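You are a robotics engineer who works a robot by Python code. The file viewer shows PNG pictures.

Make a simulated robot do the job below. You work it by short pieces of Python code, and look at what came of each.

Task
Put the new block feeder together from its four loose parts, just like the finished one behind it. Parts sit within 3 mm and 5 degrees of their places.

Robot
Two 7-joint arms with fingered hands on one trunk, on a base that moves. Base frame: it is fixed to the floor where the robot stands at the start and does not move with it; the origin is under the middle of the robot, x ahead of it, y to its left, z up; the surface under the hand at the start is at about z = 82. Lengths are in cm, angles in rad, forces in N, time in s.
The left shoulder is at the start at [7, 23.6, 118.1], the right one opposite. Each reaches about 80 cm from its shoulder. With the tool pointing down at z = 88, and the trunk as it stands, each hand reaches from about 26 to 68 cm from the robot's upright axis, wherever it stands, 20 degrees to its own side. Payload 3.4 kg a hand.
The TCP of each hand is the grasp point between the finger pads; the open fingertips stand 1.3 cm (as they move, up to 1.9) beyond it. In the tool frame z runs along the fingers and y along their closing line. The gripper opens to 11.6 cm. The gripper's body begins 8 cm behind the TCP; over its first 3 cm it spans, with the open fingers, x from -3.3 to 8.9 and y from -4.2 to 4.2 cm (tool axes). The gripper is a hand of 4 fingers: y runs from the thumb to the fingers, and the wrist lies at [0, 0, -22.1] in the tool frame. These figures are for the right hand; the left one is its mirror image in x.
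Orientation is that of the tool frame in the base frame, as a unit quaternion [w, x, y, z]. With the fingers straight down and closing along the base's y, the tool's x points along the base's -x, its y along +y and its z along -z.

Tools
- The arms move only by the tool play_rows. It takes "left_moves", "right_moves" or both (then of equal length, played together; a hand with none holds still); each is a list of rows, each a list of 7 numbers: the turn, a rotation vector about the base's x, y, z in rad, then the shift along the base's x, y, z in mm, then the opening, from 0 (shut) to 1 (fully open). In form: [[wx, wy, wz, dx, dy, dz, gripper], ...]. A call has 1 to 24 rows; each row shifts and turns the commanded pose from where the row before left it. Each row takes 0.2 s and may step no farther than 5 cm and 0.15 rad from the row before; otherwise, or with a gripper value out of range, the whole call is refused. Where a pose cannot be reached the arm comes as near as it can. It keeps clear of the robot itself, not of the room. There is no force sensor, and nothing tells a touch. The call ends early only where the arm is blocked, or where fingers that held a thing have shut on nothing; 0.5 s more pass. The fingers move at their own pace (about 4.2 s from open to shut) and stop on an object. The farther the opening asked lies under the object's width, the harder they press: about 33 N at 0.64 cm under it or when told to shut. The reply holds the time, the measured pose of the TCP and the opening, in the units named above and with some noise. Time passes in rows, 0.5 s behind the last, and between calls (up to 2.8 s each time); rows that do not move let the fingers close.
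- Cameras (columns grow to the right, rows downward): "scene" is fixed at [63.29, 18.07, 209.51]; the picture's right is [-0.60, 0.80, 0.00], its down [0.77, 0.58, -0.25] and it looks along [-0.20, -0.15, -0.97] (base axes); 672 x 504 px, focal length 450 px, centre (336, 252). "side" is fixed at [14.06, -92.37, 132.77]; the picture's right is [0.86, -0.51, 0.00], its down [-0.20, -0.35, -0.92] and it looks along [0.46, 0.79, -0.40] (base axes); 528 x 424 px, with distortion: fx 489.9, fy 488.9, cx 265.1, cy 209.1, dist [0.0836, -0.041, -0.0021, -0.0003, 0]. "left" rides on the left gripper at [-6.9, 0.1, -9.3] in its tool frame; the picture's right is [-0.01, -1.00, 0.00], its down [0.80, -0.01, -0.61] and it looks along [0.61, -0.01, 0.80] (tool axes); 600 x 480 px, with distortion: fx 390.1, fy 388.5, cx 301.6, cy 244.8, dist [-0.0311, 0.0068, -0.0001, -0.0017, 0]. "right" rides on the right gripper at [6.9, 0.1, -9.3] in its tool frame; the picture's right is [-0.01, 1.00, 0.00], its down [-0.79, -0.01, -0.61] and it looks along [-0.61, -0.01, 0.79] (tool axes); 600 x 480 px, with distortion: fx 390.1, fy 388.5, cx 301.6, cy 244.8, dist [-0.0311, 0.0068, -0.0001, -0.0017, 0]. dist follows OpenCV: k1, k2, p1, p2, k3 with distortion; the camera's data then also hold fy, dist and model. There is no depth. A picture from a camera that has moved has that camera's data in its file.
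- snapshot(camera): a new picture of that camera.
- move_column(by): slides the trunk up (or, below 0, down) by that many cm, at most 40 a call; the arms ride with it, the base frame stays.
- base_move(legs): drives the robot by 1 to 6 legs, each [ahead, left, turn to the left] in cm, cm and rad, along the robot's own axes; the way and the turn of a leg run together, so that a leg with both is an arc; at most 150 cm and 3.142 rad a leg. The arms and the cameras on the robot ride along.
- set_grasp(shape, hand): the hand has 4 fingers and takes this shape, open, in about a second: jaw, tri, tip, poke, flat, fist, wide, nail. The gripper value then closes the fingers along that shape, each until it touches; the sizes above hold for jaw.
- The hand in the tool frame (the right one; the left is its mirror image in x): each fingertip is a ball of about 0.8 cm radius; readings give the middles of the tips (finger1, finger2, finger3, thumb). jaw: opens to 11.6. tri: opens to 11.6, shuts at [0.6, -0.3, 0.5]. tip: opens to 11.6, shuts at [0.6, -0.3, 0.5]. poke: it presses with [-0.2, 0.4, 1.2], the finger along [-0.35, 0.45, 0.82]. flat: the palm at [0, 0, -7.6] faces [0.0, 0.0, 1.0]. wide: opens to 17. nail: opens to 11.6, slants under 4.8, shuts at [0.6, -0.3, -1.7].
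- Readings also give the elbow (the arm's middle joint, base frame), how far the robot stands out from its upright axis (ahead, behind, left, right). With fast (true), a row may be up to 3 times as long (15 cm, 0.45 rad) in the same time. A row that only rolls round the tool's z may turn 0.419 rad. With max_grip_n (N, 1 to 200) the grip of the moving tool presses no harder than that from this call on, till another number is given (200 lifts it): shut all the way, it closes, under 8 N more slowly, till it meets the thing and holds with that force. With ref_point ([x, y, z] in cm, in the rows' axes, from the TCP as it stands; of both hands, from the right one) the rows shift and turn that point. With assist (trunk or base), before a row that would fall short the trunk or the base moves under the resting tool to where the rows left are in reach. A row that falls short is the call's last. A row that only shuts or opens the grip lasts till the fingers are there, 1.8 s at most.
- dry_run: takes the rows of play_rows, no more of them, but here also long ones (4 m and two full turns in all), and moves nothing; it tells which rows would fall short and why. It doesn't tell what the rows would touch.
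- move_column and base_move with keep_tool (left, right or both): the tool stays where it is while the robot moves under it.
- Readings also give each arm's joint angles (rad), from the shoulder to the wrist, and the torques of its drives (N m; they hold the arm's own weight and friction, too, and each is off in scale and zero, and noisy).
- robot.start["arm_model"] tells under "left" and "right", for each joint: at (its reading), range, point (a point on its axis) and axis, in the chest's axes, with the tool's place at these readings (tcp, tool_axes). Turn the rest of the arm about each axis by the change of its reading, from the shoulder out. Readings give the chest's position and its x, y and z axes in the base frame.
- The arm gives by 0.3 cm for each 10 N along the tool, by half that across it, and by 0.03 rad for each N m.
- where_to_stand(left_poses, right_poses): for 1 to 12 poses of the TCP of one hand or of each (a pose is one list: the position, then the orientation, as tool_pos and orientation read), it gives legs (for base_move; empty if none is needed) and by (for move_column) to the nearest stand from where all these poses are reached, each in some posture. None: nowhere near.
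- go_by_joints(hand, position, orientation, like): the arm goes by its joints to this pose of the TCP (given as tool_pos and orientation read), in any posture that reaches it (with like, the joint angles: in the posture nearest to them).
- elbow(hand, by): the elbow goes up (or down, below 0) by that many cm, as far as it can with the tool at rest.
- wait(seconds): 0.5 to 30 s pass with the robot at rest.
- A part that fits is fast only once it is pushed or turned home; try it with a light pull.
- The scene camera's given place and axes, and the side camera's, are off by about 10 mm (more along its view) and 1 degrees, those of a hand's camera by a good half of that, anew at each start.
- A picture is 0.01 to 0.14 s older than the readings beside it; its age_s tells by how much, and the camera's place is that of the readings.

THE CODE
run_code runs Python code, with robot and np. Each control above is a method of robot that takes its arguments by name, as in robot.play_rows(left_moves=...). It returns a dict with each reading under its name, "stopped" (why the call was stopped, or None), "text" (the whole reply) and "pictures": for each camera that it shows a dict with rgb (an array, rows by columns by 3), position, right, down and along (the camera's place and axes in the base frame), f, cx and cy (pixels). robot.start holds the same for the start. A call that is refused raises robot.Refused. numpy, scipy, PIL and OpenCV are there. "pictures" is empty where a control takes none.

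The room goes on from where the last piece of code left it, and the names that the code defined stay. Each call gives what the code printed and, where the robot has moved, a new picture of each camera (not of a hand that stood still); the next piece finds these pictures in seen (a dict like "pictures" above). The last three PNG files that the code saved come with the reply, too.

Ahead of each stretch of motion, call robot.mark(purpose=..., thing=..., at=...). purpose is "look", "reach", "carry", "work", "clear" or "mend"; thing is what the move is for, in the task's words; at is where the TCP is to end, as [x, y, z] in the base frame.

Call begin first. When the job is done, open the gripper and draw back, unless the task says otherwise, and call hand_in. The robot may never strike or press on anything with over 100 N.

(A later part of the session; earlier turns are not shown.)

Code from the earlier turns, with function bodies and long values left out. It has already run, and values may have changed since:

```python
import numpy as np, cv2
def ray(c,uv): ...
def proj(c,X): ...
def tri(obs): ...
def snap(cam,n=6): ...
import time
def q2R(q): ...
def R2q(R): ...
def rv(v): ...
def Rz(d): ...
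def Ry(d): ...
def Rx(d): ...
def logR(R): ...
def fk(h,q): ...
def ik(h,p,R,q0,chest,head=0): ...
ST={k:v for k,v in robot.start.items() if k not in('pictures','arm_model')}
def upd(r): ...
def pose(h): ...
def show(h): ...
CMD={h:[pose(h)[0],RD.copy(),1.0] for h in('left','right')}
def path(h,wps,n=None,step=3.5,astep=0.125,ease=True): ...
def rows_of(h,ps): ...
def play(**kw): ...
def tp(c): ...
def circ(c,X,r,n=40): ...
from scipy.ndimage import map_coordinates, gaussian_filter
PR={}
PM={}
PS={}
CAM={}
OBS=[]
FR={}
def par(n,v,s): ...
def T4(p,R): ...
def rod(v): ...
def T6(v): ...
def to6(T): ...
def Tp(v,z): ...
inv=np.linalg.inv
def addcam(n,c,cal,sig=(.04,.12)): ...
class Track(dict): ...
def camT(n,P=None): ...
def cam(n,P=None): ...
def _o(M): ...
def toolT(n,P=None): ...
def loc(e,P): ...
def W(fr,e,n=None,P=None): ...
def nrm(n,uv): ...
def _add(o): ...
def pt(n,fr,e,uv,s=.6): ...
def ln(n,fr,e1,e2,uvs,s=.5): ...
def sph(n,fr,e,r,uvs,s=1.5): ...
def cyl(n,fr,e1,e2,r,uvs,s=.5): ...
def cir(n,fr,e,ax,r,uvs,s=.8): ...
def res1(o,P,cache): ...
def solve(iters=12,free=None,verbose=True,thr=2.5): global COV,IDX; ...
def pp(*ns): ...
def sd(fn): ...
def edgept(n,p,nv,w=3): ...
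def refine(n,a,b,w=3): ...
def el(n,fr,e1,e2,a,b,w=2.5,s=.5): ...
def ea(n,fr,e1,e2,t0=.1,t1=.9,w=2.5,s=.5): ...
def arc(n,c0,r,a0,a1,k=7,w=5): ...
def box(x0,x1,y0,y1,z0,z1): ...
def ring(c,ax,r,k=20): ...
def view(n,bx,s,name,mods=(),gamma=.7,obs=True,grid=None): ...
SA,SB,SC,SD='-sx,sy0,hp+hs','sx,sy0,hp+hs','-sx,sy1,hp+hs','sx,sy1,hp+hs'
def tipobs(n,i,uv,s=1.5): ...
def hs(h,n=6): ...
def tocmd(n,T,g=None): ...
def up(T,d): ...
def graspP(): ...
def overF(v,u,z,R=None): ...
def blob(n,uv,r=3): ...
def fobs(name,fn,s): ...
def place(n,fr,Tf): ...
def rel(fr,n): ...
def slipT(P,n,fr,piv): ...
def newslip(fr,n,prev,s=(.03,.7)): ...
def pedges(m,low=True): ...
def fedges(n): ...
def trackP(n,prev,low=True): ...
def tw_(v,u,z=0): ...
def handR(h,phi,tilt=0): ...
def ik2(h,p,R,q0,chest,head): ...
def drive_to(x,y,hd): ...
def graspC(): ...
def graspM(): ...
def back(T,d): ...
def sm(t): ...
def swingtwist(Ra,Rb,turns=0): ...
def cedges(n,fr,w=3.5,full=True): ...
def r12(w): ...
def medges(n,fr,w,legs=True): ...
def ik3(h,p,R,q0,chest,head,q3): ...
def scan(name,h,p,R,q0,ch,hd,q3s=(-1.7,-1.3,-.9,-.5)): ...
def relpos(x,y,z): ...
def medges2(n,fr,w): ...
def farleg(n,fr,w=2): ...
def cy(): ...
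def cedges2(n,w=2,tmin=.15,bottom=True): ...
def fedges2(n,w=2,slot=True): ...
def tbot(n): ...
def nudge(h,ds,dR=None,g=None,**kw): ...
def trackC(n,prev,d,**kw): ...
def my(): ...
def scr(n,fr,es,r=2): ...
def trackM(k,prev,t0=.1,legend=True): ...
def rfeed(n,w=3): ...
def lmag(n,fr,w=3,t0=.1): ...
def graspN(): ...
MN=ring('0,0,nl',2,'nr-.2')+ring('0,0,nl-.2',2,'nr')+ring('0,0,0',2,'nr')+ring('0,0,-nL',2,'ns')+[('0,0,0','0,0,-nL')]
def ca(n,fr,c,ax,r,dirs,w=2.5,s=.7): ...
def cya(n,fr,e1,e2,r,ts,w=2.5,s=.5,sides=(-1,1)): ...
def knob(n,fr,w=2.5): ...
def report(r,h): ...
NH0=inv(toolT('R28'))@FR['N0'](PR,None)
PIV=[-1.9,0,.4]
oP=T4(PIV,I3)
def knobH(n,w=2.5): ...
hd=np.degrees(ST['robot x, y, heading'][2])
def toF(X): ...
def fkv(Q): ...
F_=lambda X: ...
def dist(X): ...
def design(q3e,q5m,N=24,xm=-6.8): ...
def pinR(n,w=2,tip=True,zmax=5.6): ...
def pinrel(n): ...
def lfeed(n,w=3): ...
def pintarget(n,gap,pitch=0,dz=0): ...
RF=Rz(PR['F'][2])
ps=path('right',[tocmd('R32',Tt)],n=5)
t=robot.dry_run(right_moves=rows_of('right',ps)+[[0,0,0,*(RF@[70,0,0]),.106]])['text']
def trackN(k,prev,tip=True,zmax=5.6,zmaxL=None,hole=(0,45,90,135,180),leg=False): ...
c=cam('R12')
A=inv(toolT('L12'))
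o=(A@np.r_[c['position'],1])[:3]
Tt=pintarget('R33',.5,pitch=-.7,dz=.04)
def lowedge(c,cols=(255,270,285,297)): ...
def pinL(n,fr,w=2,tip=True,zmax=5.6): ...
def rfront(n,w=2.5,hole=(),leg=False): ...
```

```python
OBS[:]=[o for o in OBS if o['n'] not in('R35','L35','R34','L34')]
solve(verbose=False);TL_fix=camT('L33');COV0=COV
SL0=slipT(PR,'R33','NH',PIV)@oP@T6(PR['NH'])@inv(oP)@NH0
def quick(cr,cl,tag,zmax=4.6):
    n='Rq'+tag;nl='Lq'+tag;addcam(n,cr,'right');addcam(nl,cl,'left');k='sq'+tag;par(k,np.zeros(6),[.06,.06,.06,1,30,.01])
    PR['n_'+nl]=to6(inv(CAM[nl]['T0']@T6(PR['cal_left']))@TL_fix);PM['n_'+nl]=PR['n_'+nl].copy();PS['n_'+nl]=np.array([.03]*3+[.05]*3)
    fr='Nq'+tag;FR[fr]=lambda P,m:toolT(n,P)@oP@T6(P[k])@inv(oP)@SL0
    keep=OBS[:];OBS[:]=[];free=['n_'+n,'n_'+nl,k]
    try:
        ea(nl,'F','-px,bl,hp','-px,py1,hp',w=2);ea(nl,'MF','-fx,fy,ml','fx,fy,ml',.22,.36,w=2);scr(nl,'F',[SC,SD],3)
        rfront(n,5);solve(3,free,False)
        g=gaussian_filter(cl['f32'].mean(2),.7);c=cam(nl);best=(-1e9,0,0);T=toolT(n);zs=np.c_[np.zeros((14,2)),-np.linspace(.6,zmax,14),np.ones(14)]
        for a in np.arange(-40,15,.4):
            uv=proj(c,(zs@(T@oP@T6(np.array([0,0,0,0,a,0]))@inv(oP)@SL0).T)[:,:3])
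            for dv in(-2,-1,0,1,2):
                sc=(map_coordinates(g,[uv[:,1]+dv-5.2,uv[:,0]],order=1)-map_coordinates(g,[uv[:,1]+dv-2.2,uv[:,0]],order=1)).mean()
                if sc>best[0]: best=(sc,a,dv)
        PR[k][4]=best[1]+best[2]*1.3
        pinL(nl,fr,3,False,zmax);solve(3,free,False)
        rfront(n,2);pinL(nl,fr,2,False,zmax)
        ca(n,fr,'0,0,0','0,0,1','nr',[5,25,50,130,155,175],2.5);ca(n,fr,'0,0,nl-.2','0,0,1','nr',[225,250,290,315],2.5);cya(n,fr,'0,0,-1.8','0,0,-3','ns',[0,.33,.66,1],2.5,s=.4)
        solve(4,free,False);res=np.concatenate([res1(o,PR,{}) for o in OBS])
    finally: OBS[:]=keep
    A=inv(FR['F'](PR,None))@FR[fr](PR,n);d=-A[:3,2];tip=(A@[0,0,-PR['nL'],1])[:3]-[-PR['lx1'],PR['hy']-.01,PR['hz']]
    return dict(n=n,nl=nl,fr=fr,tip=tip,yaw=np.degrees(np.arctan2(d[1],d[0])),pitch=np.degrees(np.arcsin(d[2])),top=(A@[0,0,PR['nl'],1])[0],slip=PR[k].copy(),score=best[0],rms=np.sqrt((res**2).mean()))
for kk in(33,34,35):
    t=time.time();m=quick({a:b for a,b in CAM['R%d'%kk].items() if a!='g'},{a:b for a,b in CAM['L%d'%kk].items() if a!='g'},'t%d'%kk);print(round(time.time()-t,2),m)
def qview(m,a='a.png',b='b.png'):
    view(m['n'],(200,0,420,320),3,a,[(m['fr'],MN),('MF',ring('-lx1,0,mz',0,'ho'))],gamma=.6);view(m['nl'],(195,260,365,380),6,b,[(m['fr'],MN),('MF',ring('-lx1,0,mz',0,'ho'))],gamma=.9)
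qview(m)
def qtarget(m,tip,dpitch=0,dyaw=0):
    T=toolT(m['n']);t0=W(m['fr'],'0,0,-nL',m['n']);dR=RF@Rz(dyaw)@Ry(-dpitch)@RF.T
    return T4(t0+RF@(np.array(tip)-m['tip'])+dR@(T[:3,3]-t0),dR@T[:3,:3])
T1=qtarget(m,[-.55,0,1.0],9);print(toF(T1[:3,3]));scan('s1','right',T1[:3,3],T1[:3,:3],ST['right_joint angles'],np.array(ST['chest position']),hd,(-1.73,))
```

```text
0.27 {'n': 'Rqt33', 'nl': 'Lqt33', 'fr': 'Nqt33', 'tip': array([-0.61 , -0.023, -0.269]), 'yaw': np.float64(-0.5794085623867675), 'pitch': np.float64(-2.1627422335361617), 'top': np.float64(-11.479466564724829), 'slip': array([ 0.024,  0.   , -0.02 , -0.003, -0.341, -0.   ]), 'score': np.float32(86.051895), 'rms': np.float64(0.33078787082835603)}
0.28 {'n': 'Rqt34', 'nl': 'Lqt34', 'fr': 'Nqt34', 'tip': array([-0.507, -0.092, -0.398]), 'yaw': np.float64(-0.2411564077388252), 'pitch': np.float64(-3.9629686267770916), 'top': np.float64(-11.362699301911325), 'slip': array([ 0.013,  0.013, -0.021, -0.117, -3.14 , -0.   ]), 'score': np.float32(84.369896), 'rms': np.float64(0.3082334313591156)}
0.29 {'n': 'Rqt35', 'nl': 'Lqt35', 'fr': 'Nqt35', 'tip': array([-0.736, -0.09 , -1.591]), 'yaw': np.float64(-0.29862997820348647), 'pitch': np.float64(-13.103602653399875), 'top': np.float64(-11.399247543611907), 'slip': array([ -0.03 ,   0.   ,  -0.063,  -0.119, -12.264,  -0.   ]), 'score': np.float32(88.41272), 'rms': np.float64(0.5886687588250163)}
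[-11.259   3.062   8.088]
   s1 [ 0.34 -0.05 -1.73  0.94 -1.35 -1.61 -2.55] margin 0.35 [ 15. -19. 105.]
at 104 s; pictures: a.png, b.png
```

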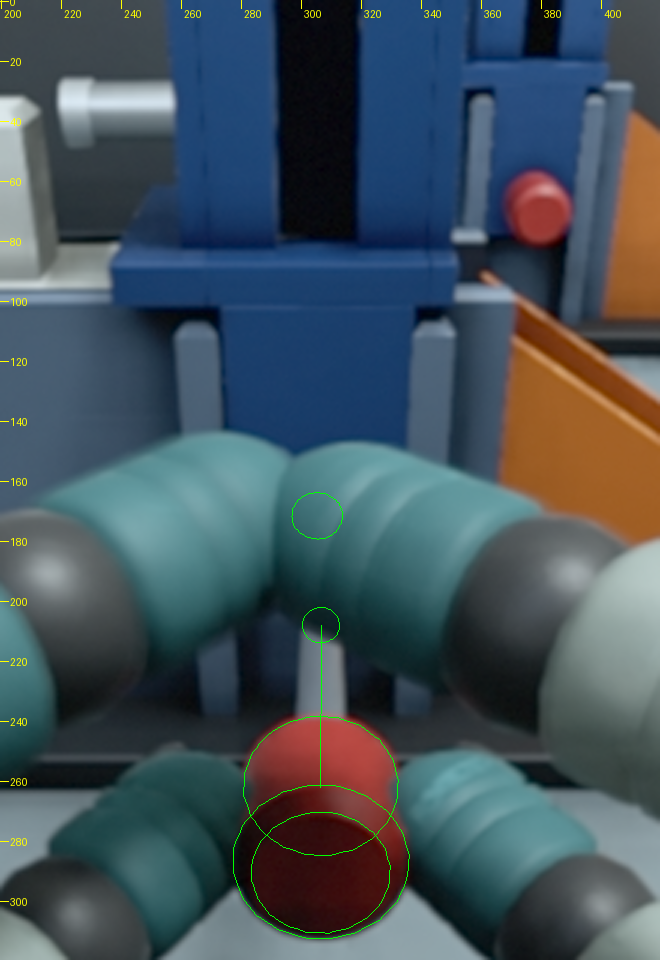

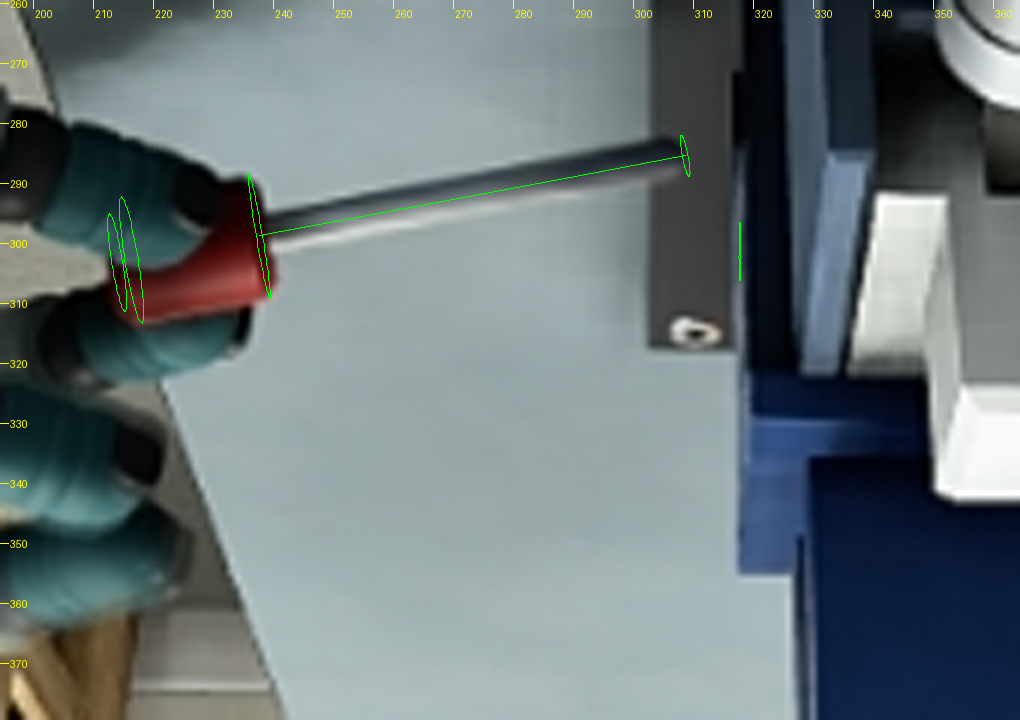

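```python
def meas(tag,k=1,**kw):
    m=quick(hs('right',k),hs('left',k),tag,**kw);print(tag,{a:(np.round(b,2) if not isinstance(b,str) else b) for a,b in m.items() if a not in('n','nl','fr')});return m
RATE=.18
m0=meas('a');m=m0
if m0['score']>50 and m0['rms']<1.5 and -24<m0['pitch']<-10:
    r=play(right=path('right',[tocmd(m0['n'],qtarget(m0,[-.45,0,.68],10,-m0['yaw']*.5),0)],n=5))
    m1=meas('b');m=m1;e=m1['tip']
    if not r['stopped'] and m1['score']>50 and m1['rms']<1.5 and abs(e[1])<.4 and abs(e[2]-.25)<.5 and -1.1<e[0]<-.1:
        dz=.26-e[2];g=-e[0]
        r=nudge('right',[(g*.25,-e[1],dz),(g-.1,-e[1],dz),(g+.25,-e[1],dz),(g+.55,-e[1],dz-.03),(g+.78,-e[1],dz-.1)])
        m=meas('c',zmax=3.8)
qview(m)
```

```text
a {'tip': array([-0.8 , -0.08, -1.91]), 'yaw': np.float64(-0.29), 'pitch': np.float64(-15.45), 'top': np.float64(-11.38), 'slip': array([ -0.06,  -0.  ,  -0.06,  -0.09, -14.62,   0.  ]), 'score': np.float32(93.68), 'rms': np.float64(0.66)}
t 108.4 right [28.98, 50.25, 90.17] [-0.079, 0.627, 0.064, 0.772] grip 1.79 
 tips [[1.87, 0.2, -0.35], [-1.95, 1.29, 0.35], [-1.91, -1.32, 0.37], [1.83, -0.7, -0.14]] 
 q [0.361, -0.052, -1.775, 0.93, -1.325, -1.646, -2.527] 
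 tau [6.01, -9.14, 1.27, 5.39, -0.79, -0.29, -0.02] elbow [9.76, 22.67, 105.31] chest [-9.63, 38.52, 130.91] base [-9.91, 38.04, 0.198]
 err pos [-0.03  0.15  0.13] rot deg [-0.03  0.32 -0.14]
>> right joints allow a turn about the tool's z of: [5.411, -0.524]
  rough edge Rqb -fx,-fy0,ml -fx,-fy0,mf 3.01 8.3
  rough edge Rqb -fx,fy,ml -fx,fy,mf 4.65 4.6
  rough edge Rqb -fx,2.2,ml -fx,fy,ml 0.56 8.8
  rough edge Rqb -bw,0,6.5 -bw,0,7.7 2.47 5.2
  rough edge Rqb -bw,bl,6.2 -bw,bl,bh 1.06 10.7
  rough edge Rqb -rx,r1,6.5 -rx,r1,7.3 0.71 1.8
  rough edge Rqb -px,py0,0 -px,-1.5,0 0.42 76.0
  rough edge Rqb -fx,fy,ml -fx,fy,mf 0.43 3.9
  rough edge Rqb -fx,2.2,ml -fx,fy,ml 0.4 8.8
  rough edge Rqb -bw,0,6.5 -bw,0,7.7 1.06 4.0
  rough edge Rqb -bw,bl,6.2 -bw,bl,bh 1.01 9.9
  rough edge Rqb -rx,r1,6.5 -rx,r1,7.3 0.78 1.9
  rough edge Rqb -px,py0,0 -px,-1.5,0 0.4 56.8
b {'tip': array([-0.4 ,  0.17,  0.49]), 'yaw': np.float64(0.26), 'pitch': np.float64(-7.82), 'top': np.float64(-11.2), 'slip': array([ -0.07,  -0.05,  -0.06,   0.32, -16.96,   0.  ]), 'score': np.float32(83.37), 'rms': np.float64(1.13)}
t 110.5 right [30.05, 50.24, 89.94] [-0.079, 0.627, 0.064, 0.772] grip 1.78 
 tips [[1.89, 0.29, -0.22], [-1.95, 1.29, 0.35], [-1.91, -1.32, 0.37], [1.86, -0.72, 0.02]] 
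 q [0.372, -0.063, -1.765, 0.894, -1.318, -1.623, -2.501] 
 tau [6.43, -7.49, 1.23, 5.93, -0.74, -0.33, -0.13] elbow [9.71, 22.75, 105.45] chest [-9.63, 38.52, 130.91] base [-9.91, 38.04, 0.198]
 err pos [-0.15  0.08  0.23] rot deg [-0.03  0.32 -0.14]
>> right joints allow a turn about the tool's z of: [5.411, -0.524]
  rough edge Rqc -fx,-fy0,ml -fx,-fy0,mf 2.6 8.9
  rough edge Rqc -bw,0,6.5 -bw,0,7.7 0.94 8.6
  rough edge Rqc -bw,bl,6.2 -bw,bl,bh 1.82 11.1
  rough edge Rqc -px,py0,0 -px,-1.5,0 0.43 73.7
  rough edge Rqc -bw,0,6.5 -bw,0,7.7 1.3 4.9
  rough edge Rqc -bw,bl,6.2 -bw,bl,bh 0.96 8.9
  rough edge Rqc -px,py0,0 -px,-1.5,0 0.45 55.5
c {'tip': array([0.66, 0.07, 0.02]), 'yaw': np.float64(1.83), 'pitch': np.float64(-8.85), 'top': np.float64(-10.11), 'slip': array([ -0.09,   0.02,  -0.01,   1.83, -17.98,   0.  ]), 'score': np.float32(80.31), 'rms': np.float64(1.08)}
at 111 s; pictures: scene, right, side, a.png, b.png
```

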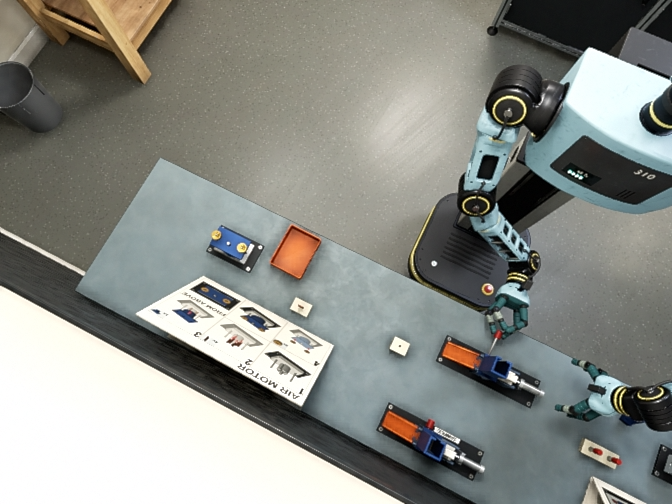

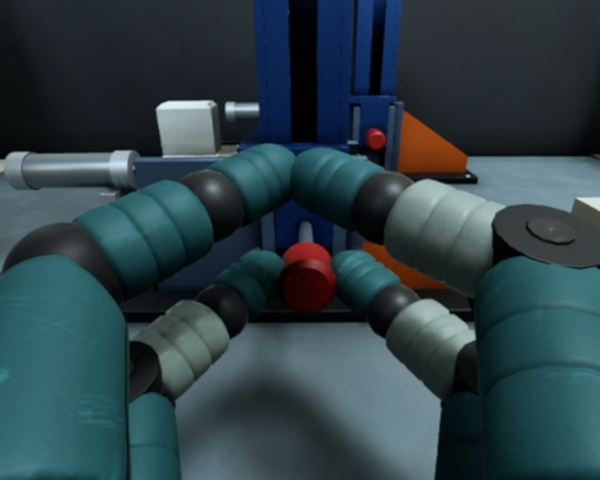

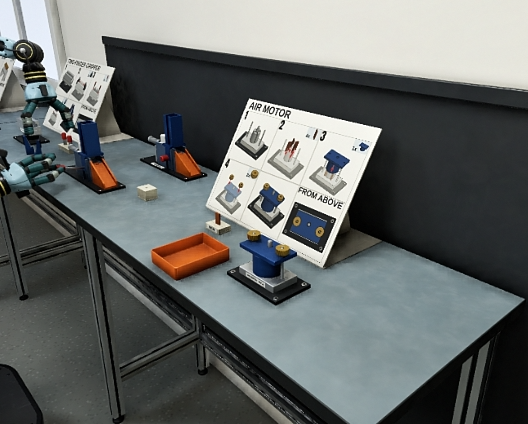

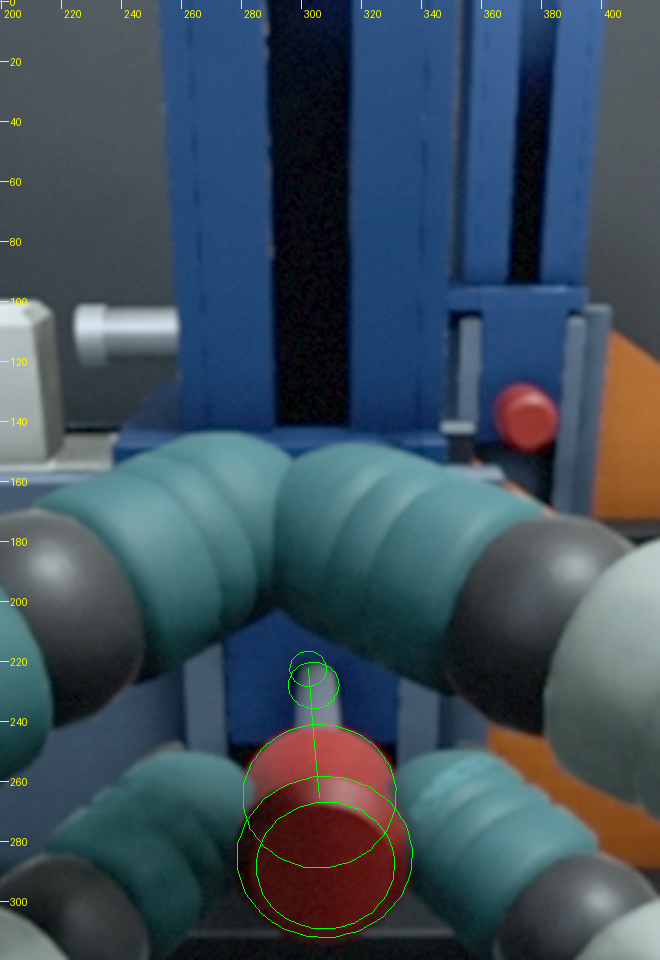

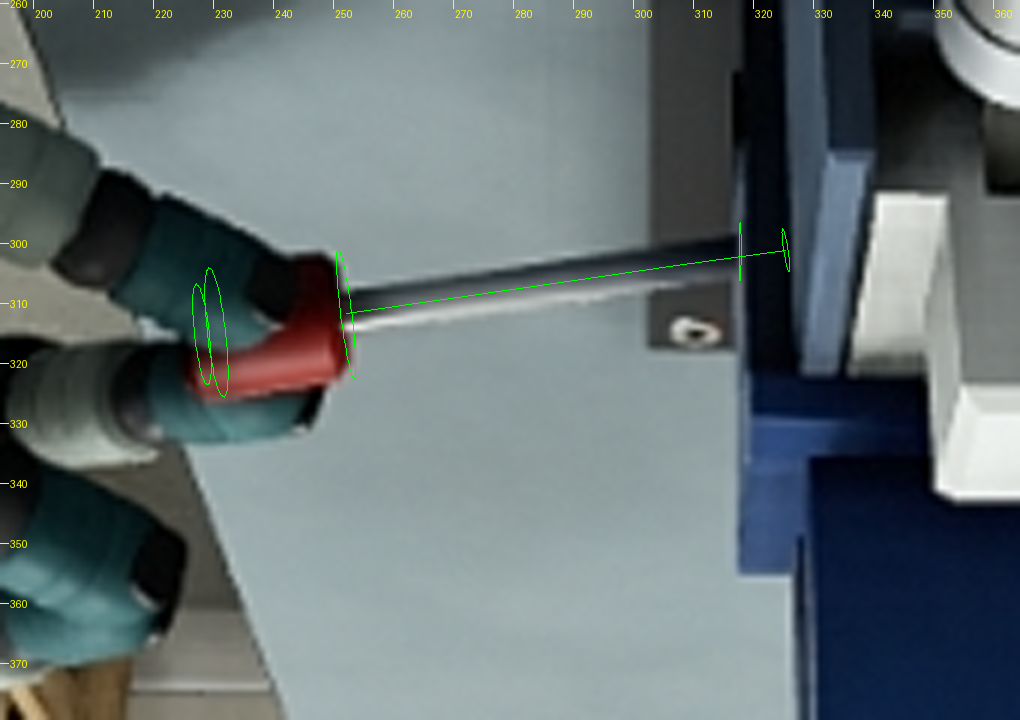

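```python
import inspect
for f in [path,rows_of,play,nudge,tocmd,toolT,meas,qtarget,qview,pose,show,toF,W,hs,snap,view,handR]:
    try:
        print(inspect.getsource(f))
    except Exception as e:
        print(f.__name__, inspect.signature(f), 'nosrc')
print({k:(v if not hasattr(v,'shape') else np.round(v,3)) for k,v in m.items()})
print(CMD['right'])
print({k:round(float(v),3) for k,v in PR.items() if np.isscalar(v) and not k[-1].isdigit() or k in ('lx1','lx0')})
```

```text
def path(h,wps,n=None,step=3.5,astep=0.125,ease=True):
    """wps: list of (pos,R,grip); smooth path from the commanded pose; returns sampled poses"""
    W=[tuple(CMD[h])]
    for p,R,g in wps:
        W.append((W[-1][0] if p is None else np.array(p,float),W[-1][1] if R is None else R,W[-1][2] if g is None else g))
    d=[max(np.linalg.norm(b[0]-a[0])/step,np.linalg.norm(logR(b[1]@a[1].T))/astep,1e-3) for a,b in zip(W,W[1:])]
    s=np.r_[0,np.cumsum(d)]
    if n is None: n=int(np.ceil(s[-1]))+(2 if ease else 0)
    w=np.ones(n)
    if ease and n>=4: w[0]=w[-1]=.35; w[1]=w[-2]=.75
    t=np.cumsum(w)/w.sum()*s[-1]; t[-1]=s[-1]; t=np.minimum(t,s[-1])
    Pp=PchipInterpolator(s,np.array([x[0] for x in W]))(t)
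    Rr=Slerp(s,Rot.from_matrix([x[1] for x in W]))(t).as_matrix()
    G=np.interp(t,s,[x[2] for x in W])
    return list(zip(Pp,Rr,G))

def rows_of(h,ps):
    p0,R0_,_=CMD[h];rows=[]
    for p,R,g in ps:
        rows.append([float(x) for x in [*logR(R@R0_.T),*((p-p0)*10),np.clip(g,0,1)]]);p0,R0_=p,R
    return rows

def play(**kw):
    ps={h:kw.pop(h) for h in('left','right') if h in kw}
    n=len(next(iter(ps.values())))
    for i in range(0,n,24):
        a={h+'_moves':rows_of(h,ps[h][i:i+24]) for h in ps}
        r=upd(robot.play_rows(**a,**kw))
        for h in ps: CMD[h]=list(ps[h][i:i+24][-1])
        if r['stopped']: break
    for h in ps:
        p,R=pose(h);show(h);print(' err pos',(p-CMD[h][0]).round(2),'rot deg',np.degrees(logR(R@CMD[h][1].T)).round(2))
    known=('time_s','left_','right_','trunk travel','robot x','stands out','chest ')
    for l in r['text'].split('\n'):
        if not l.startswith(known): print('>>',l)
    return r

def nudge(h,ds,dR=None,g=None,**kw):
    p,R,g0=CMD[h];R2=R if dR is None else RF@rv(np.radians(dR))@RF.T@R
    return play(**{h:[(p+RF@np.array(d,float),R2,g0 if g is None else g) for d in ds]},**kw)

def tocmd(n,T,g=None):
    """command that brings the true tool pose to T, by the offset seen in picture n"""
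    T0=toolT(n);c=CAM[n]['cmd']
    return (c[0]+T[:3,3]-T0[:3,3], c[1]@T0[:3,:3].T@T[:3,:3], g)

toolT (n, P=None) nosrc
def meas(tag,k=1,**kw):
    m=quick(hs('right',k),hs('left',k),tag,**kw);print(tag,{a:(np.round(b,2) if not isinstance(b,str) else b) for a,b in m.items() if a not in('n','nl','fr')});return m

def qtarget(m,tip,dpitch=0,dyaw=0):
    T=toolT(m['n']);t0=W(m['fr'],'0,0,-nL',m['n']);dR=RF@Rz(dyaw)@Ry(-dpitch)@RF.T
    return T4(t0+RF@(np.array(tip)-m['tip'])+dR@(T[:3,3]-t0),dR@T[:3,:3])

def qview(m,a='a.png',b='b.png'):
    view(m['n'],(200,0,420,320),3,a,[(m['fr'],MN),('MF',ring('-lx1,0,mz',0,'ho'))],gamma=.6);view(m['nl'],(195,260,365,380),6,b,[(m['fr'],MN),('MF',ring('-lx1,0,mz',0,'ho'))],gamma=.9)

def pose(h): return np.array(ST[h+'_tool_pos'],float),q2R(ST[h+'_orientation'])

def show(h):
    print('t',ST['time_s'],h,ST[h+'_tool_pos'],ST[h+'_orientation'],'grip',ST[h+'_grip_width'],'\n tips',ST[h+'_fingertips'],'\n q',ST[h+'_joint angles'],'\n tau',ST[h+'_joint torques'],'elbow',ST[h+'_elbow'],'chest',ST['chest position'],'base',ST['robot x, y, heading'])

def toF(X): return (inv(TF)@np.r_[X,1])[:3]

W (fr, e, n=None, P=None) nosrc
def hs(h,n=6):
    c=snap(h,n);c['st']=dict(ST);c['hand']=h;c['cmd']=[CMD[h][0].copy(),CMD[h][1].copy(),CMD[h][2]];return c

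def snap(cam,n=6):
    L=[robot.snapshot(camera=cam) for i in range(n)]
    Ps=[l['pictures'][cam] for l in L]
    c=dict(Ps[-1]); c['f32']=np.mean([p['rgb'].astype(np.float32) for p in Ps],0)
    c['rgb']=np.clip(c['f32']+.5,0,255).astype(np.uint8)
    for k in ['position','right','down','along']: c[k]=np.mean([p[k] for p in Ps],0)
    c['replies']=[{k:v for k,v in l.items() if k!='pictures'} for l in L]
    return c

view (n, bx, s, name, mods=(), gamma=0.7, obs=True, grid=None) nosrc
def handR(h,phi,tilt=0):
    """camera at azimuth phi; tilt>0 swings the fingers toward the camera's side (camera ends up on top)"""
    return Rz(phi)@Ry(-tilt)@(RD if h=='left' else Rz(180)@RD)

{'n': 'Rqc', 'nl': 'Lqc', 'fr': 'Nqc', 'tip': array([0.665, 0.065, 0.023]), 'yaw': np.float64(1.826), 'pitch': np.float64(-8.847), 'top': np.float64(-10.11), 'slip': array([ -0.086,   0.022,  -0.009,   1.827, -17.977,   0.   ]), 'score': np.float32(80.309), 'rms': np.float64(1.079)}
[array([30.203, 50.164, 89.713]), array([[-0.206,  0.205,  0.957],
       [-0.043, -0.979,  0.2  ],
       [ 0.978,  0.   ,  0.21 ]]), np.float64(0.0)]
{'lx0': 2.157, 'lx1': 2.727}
at 111 s; pictures: none, as the robot has not moved
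```

```python
m=meas('d',k=1,zmax=5.3); qview(m)
print({k:round(float(PR[k]),3) for k in ['nL','nl','mz','ho','lx0','lx1'] if k in PR})
print(toF(toolT(m['n'])[:3,3]), toF((toolT(m['n'])@np.r_[-1.9,0,0.4,1])[:3]), toF(W('MF','-lx1,0,mz')))
```

```text
rough edge Rqd -fx,-fy0,ml -fx,-fy0,mf 3.04 5.4
  rough edge Rqd -fx,fy,ml -fx,fy,mf 1.81 2.0
  rough edge Rqd -fx,2.2,ml -fx,fy,ml 0.68 6.8
  rough edge Rqd -bw,0,6.5 -bw,0,7.7 1.33 11.5
  rough edge Rqd -bw,bl,6.2 -bw,bl,bh 1.06 9.9
  rough edge Rqd -rx,r1,6.5 -rx,r1,7.3 0.45 2.3
  rough edge Rqd -px,py0,0 -px,-1.5,0 0.78 71.1
  rough edge Rqd -fx,-fy0,ml -fx,-fy0,mf 0.39 7.8
  rough edge Rqd -fx,2.2,ml -fx,fy,ml 0.98 6.1
  rough edge Rqd -bw,0,6.5 -bw,0,7.7 1.19 10.8
  rough edge Rqd -bw,bl,6.2 -bw,bl,bh 1.4 10.3
d {'tip': array([0.6 , 0.02, 0.05]), 'yaw': np.float64(1.37), 'pitch': np.float64(-8.78), 'top': np.float64(-10.18), 'slip': array([ -0.06,   0.  ,  -0.07,   1.34, -17.88,   0.  ]), 'score': np.float32(64.34), 'rms': np.float64(1.03)}
{'nL': 6.157, 'nl': 1.991, 'mz': 1.061, 'ho': 0.411, 'lx0': 2.157, 'lx1': 2.727}
[-10.073   2.864   7.749] [-9.289  2.868  5.972] [-2.701  2.943  4.696]
at 113 s; pictures: a.png, b.png
```

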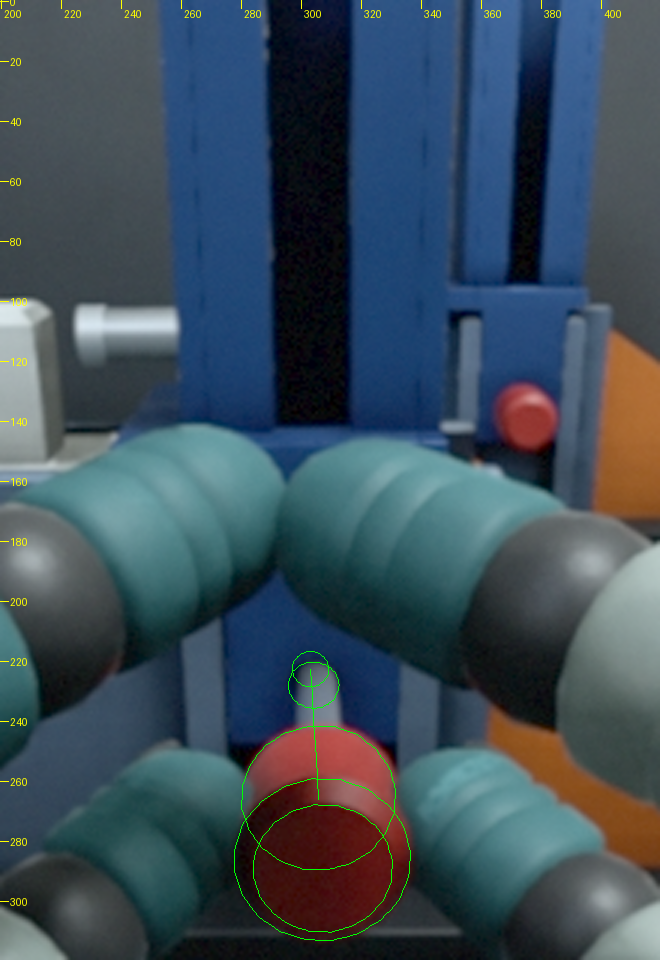

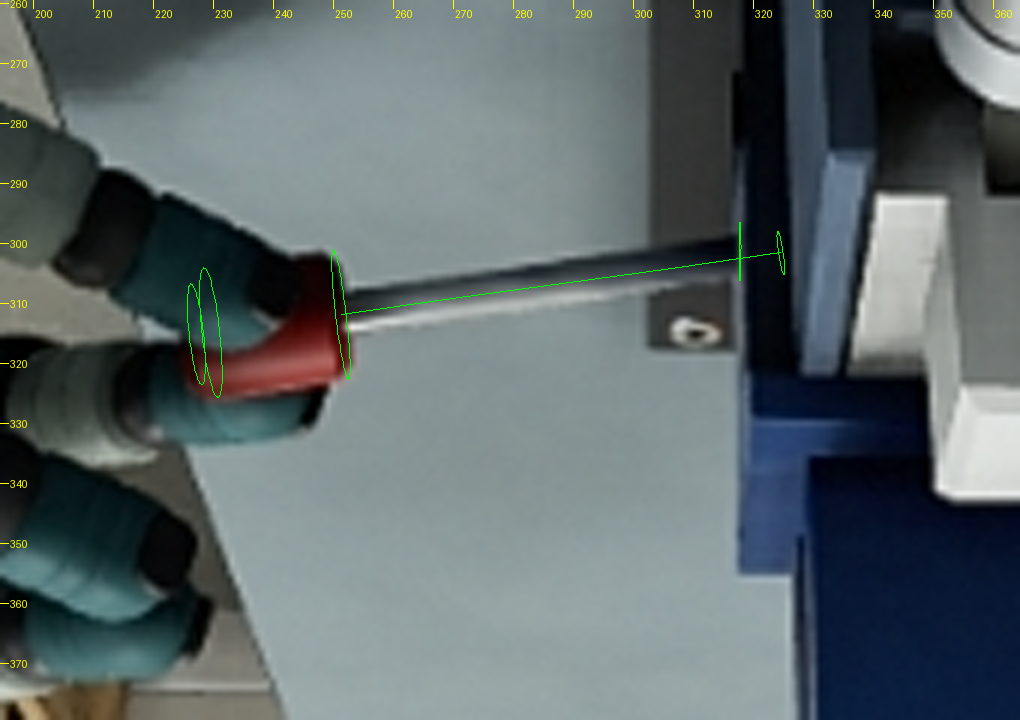

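```python
T1=qtarget(m,[0.6,0.0,0.03],dpitch=8.8,dyaw=-0.8)
T2=qtarget(m,[1.9,0.0,0.03],dpitch=8.8,dyaw=-0.8)
T3=qtarget(m,[6.0,0.0,0.03],dpitch=8.8,dyaw=-0.8)
c1,c2,c3=[tocmd(m['n'],T,0) for T in (T1,T2,T3)]
for T in (T1,T2,T3): print(toF(T[:3,3]),toF((T@np.r_[-1.9,0,0.4,1])[:3]),(RF.T@T[:3,2]).round(3))
ps=path('right',[c1],n=6)
ps2=ps+[(c1[0]+(c2[0]-c1[0])*t,c1[1],0) for t in (.15,.4,.7,.9,1)]
print(robot.dry_run(right_moves=rows_of('right',ps2+[c3]))['text'][:600])
```

```text
[-10.438   2.955   6.483] [-9.391  2.945  4.847] [ 0.935 -0.008  0.354]
[-9.138  2.955  6.483] [-8.091  2.945  4.847] [ 0.935 -0.008  0.354]
[-5.038  2.955  6.483] [-3.991  2.945  4.847] [ 0.935 -0.008  0.354]
right hand would fall short: row 3, 4, 12 (row 3: the arm would meet the robot's body; short by 0.4 cm and 0.035 rad; the last pose is in reach with the trunk moved by -10.0 cm; with assist the robot looks for a place from which the rows are in reach)
right fingertips at the last pose, as now bent (base frame): [[34.2, 50.8, 90.2], [36.3, 50.1, 86.9], [35.8, 52.8, 86.9], [34.1, 51.9, 90.3]]
at 115 s; pictures: scene, side
```

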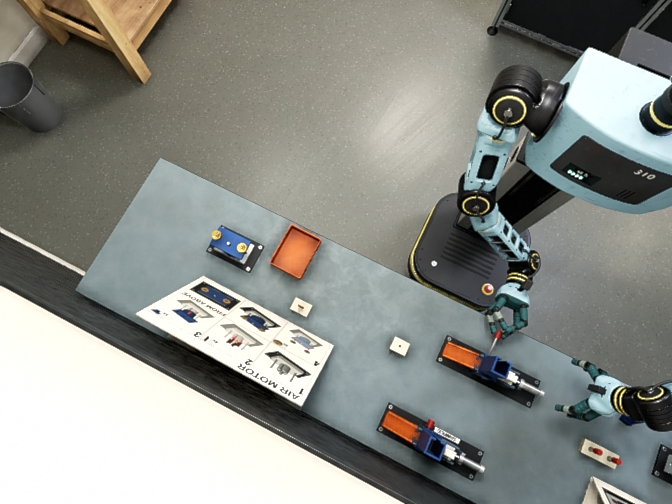

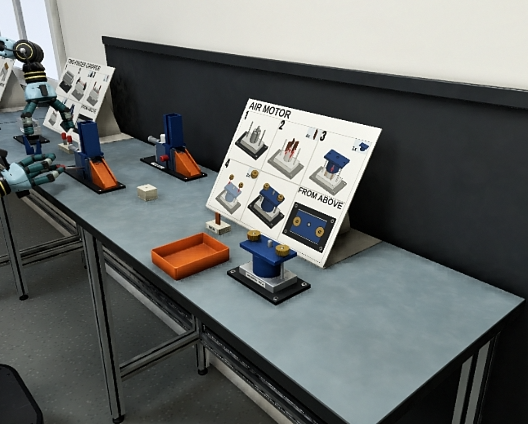

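```python
PIV=np.array([-1.9,0,0.4])
Tn=toolT(m['n']); piv0=(Tn@np.r_[PIV,1])[:3]; pf0=toF(piv0)
def pinchT(pf,dp,dy=0):
    R=RF@Rz(dy)@Ry(-dp)@RF.T@Tn[:3,:3]
    p=piv0+RF@(np.array(pf)-pf0)
    return T4(p-R@PIV,R)
print((RF.T@Tn[:3,2]).round(3))
ps=[]
for t in (.06,.2,.4,.6,.8,.94,1):
    pf=pf0+(np.array([-9.33,2.945,4.78])-pf0)*t
    ps.append(tocmd(m['n'],pinchT(pf,-11*t,-0.3*t),0))
for t in (.15,.4,.7,.9,1):
    ps.append(tocmd(m['n'],pinchT([-9.33+1.25*t,2.945,4.78+0.03*t],-11,-0.3),0))
cend=tocmd(m['n'],pinchT([-4.0,2.945,4.81],-11,-0.3),0)
print((RF.T@cend[1][:,2]).round(3))
d=robot.dry_run(right_moves=rows_of('right',ps+[cend]))['text'];print(d[:600])
```

```text
[0.978 0.005 0.207]
[1.    0.005 0.02 ]
every row is in reach
right fingertips at the last pose, as now bent (base frame): [[35.4, 51.1, 90.6], [36.3, 50.1, 86.9], [35.8, 52.8, 86.9], [35.4, 52.1, 90.6]]
at 117 s; pictures: scene, side
```

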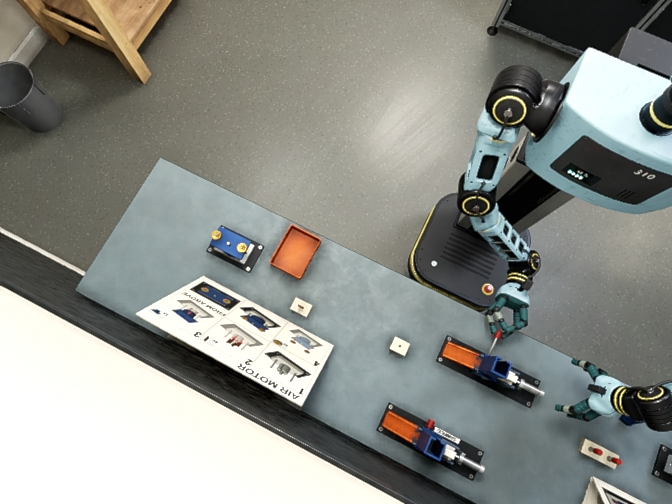

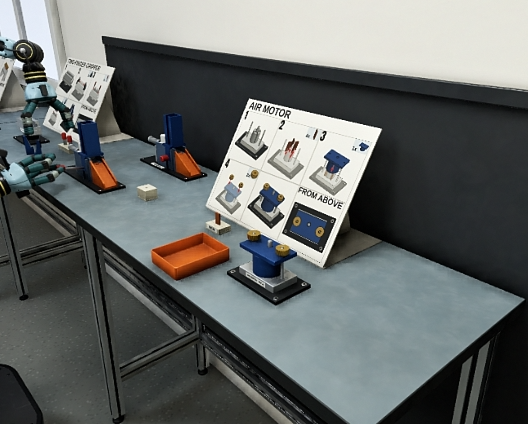

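```python
robot.mark(purpose='carry',thing='lock pin',at=[float(x) for x in ps[-1][0]])
r=play(right=ps)
m=meas('e',k=1,zmax=4.0); qview(m)
print(toF((toolT(m['n'])@np.r_[PIV,1])[:3]))
```

```text
t 120.2 right [31.64, 50.7, 88.88] [-0.072, 0.697, 0.07, 0.71] grip 1.77 
 tips [[1.89, 0.29, -0.22], [-1.95, 1.29, 0.35], [-1.89, -1.45, 0.49], [1.92, -0.86, 0.02]] 
 q [0.408, 0.012, -1.719, 1.08, -1.164, -1.508, -2.618] 
 tau [6.99, -7.36, 1.55, 6.07, -0.8, -0.25, -0.09] elbow [11.48, 21.21, 105.77] chest [-9.56, 38.57, 130.96] base [-9.91, 38.04, 0.198]
 err pos [-0.08  0.15  0.21] rot deg [0.   0.09 0.02]
>> right joints allow a turn about the tool's z of: [5.585, -0.349]
e {'tip': array([ 1.89,  0.01, -0.01]), 'yaw': np.float64(0.35), 'pitch': np.float64(-0.07), 'top': np.float64(-8.98), 'slip': array([-0.03,  0.  , -0.03,  0.27,  1.53,  0.  ]), 'score': np.float32(69.78), 'rms': np.float64(0.31)}
[-8.106  2.982  4.763]
at 120 s; pictures: scene, right, side, a.png, b.png
```

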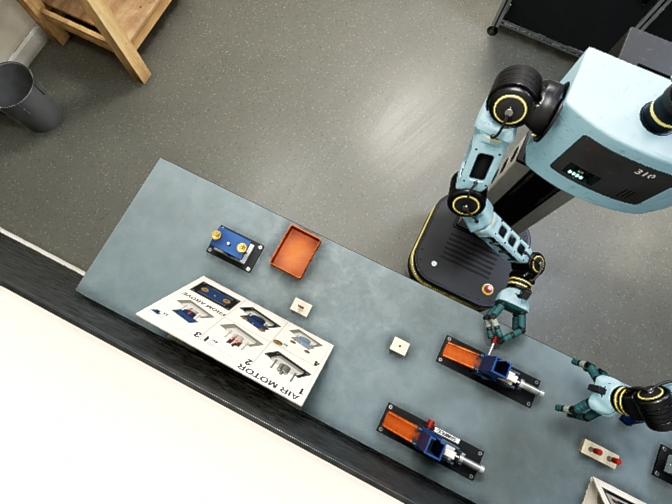

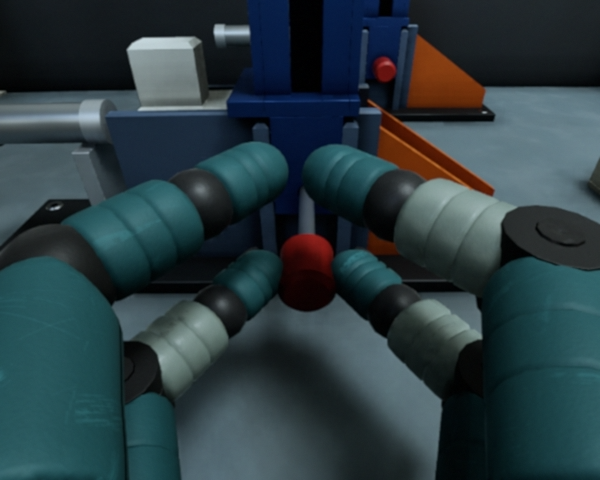

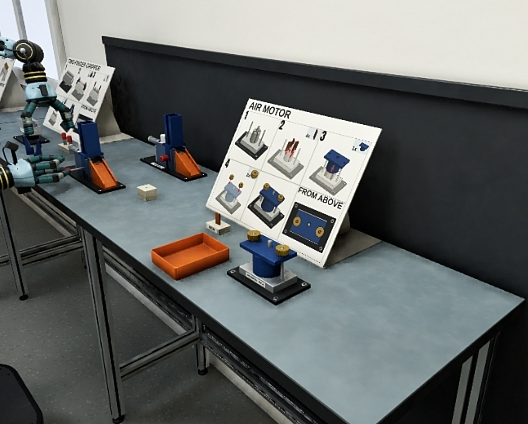

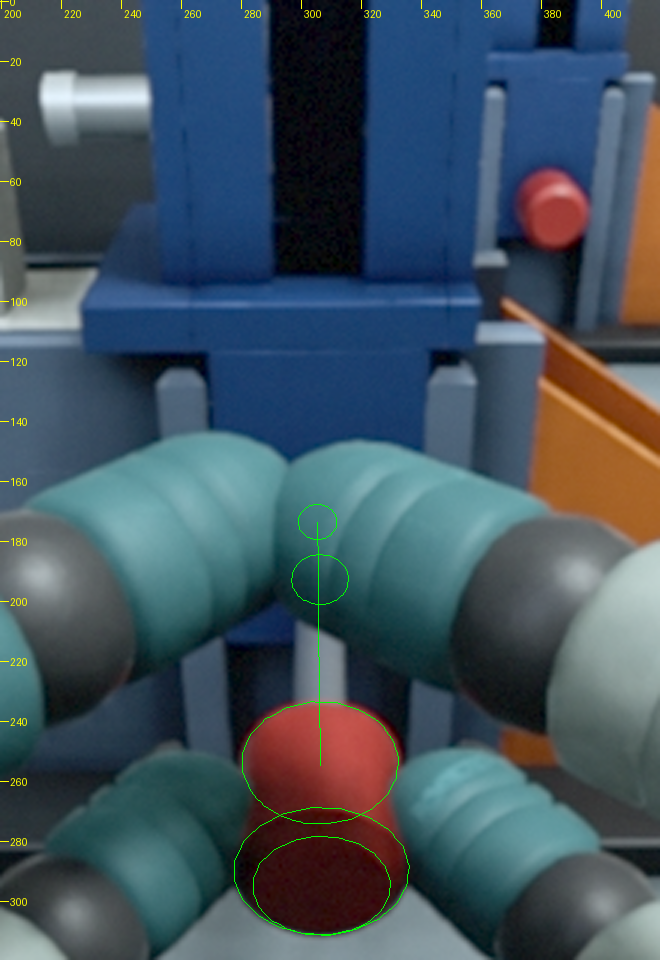

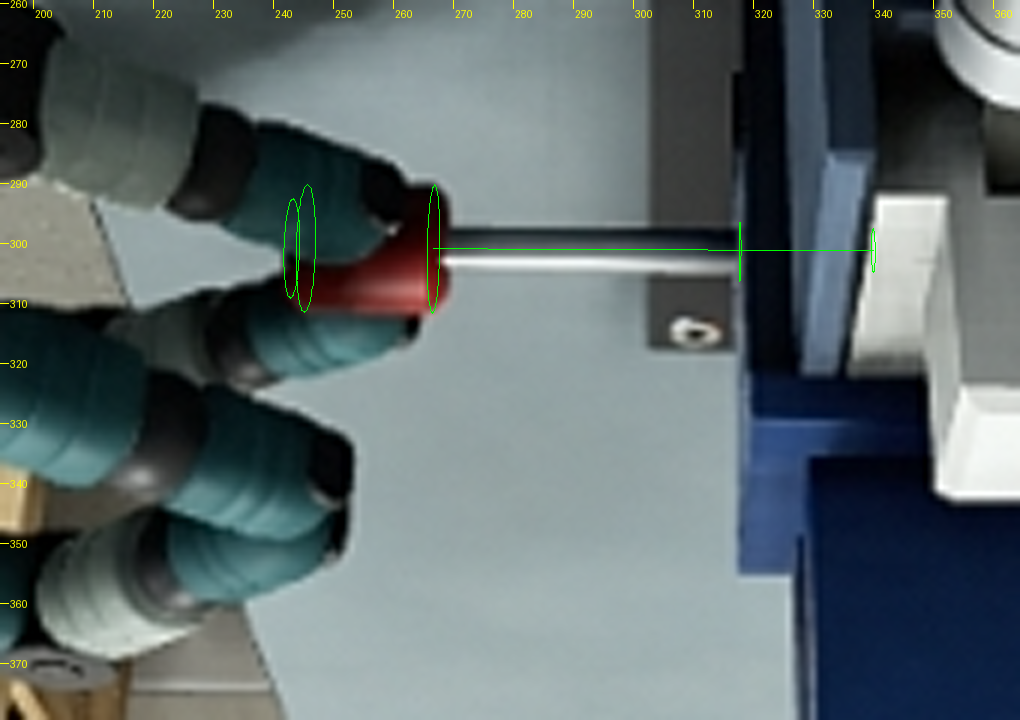

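```python
robot.mark(purpose='work',thing='lock pin',at=[float(x) for x in CMD['right'][0]+RF@np.array([3.95,0,0])])
r=nudge('right',[(d,0,0) for d in (.15,.5,.95,1.4,1.85,2.25,2.6,2.9,3.2,3.45,3.65,3.82,3.95)])
L=hs('left',1);Rr=hs('right',1)
from PIL import Image
def crop(c,bx,s,name,gamma=.8):
    im=Image.fromarray((255*(c['rgb']/255.)**gamma).astype(np.uint8)).crop(bx); im.resize((im.width*s,im.height*s),Image.BICUBIC).save(name)
crop(L,(240,250,410,380),6,'b.png',.8);crop(Rr,(200,0,420,320),3,'a.png',.6)
```

```text
t 123.6 right [35.54, 51.41, 88.73] [-0.071, 0.698, 0.069, 0.709] grip 1.78 
 tips [[1.89, 0.28, -0.37], [-1.95, 1.29, 0.35], [-1.9, -1.26, 0.37], [1.92, -0.7, -0.05]] 
 q [0.459, -0.021, -1.682, 0.983, -1.138, -1.424, -2.58] 
 tau [7.78, -6.45, 1.53, 5.77, -0.79, -0.28, -0.07] elbow [12.63, 22.24, 106.45] chest [-9.54, 38.58, 130.96] base [-9.91, 38.04, 0.198]
 err pos [-0.05  0.1   0.06] rot deg [-0.01  0.25 -0.14]
>> right joints allow a turn about the tool's z of: [5.585, -0.524]
at 124 s; pictures: scene, right, side, b.png, a.png
```

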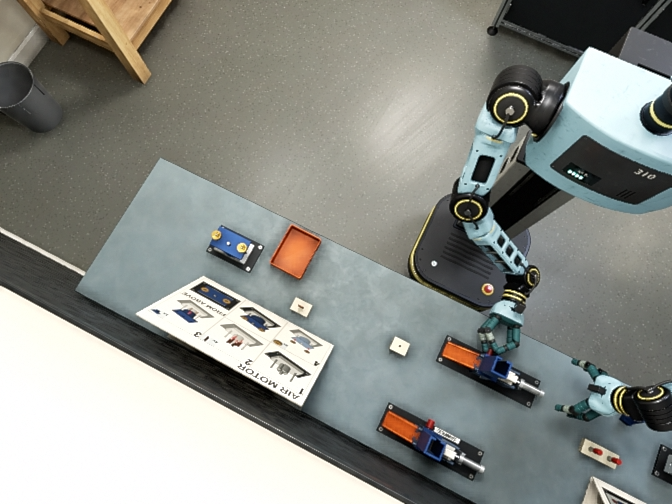

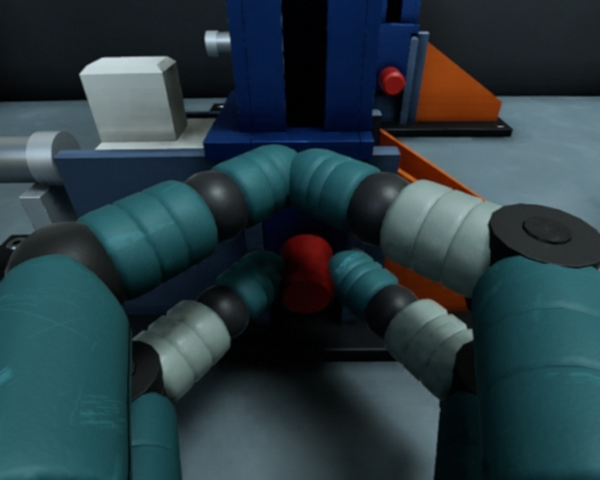

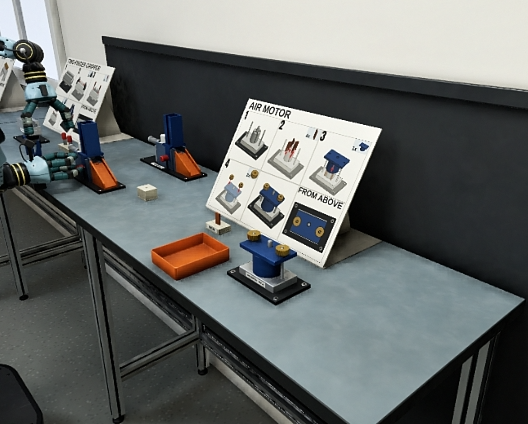

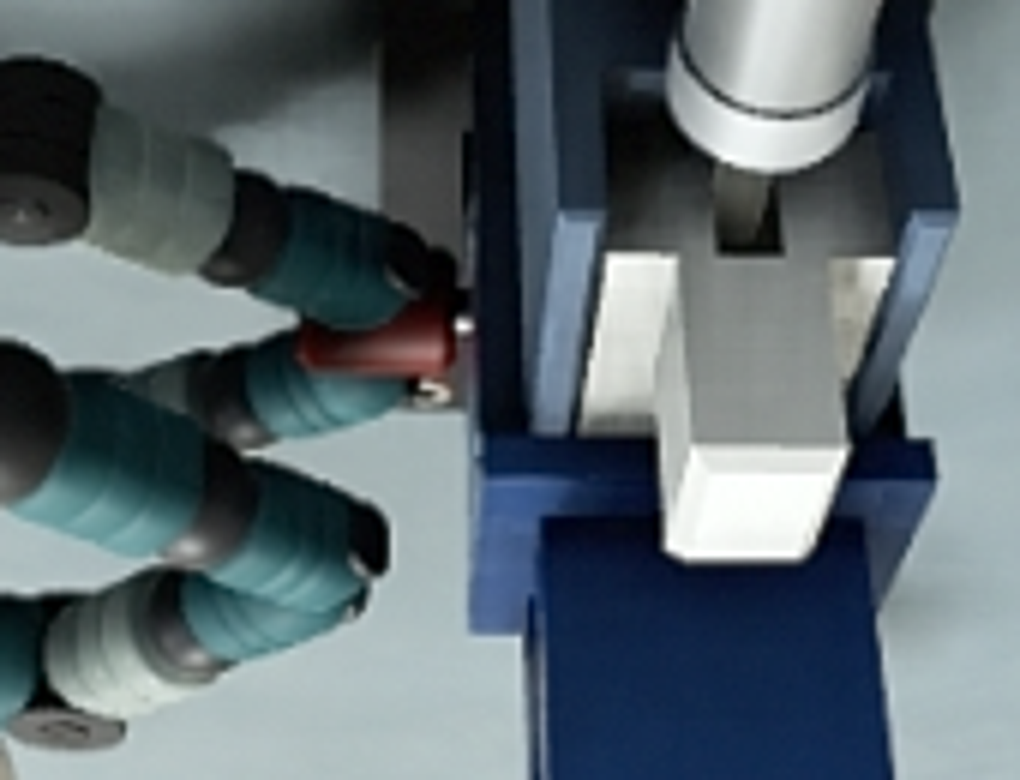

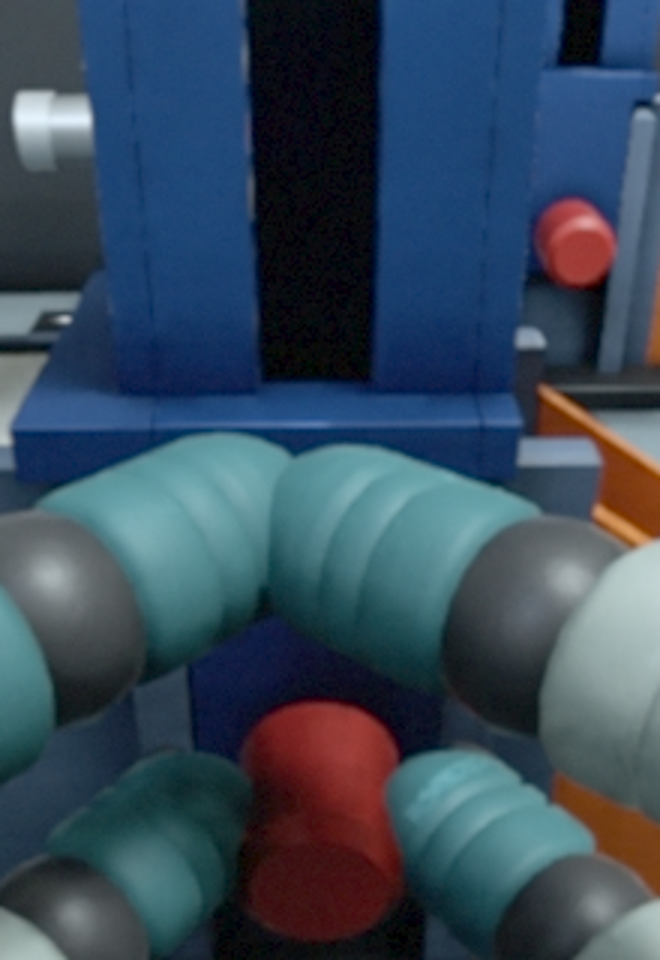

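```python
Lp0,Rp0=L,Rr
r=nudge('right',[(d,0,0) for d in (.12,.25,.37,.45)])
L=hs('left',2);Rr=hs('right',2)
crop(L,(280,280,340,325),16,'b.png',.7);crop(Rr,(250,200,370,320),6,'a.png',.6)
for x in Rr['replies']: print(x.get('right_joint torques'),x.get('right_tool_pos'))
```

```text
t 127.2 right [35.79, 51.55, 88.73] [-0.072, 0.698, 0.07, 0.709] grip 2.07 
 tips [[1.81, 1.21, 0.09], [-1.88, 1.51, 0.41], [-1.83, -1.4, 0.39], [1.94, -1.54, 0.29]] 
 q [0.464, -0.03, -1.679, 0.967, -1.136, -1.415, -2.574] 
 tau [10.04, -7.03, 2.03, 5.18, -0.64, -0.02, 0.02] elbow [12.42, 22.43, 106.42] chest [-9.79, 38.52, 130.96] base [-9.91, 38.04, 0.198]
 err pos [-0.25  0.15  0.06] rot deg [-0.01  0.25  0.02]
>> right joints allow a turn about the tool's z of: [5.585, -0.524]
None None
None None
at 127 s; pictures: scene, right, side, b.png, a.png
```

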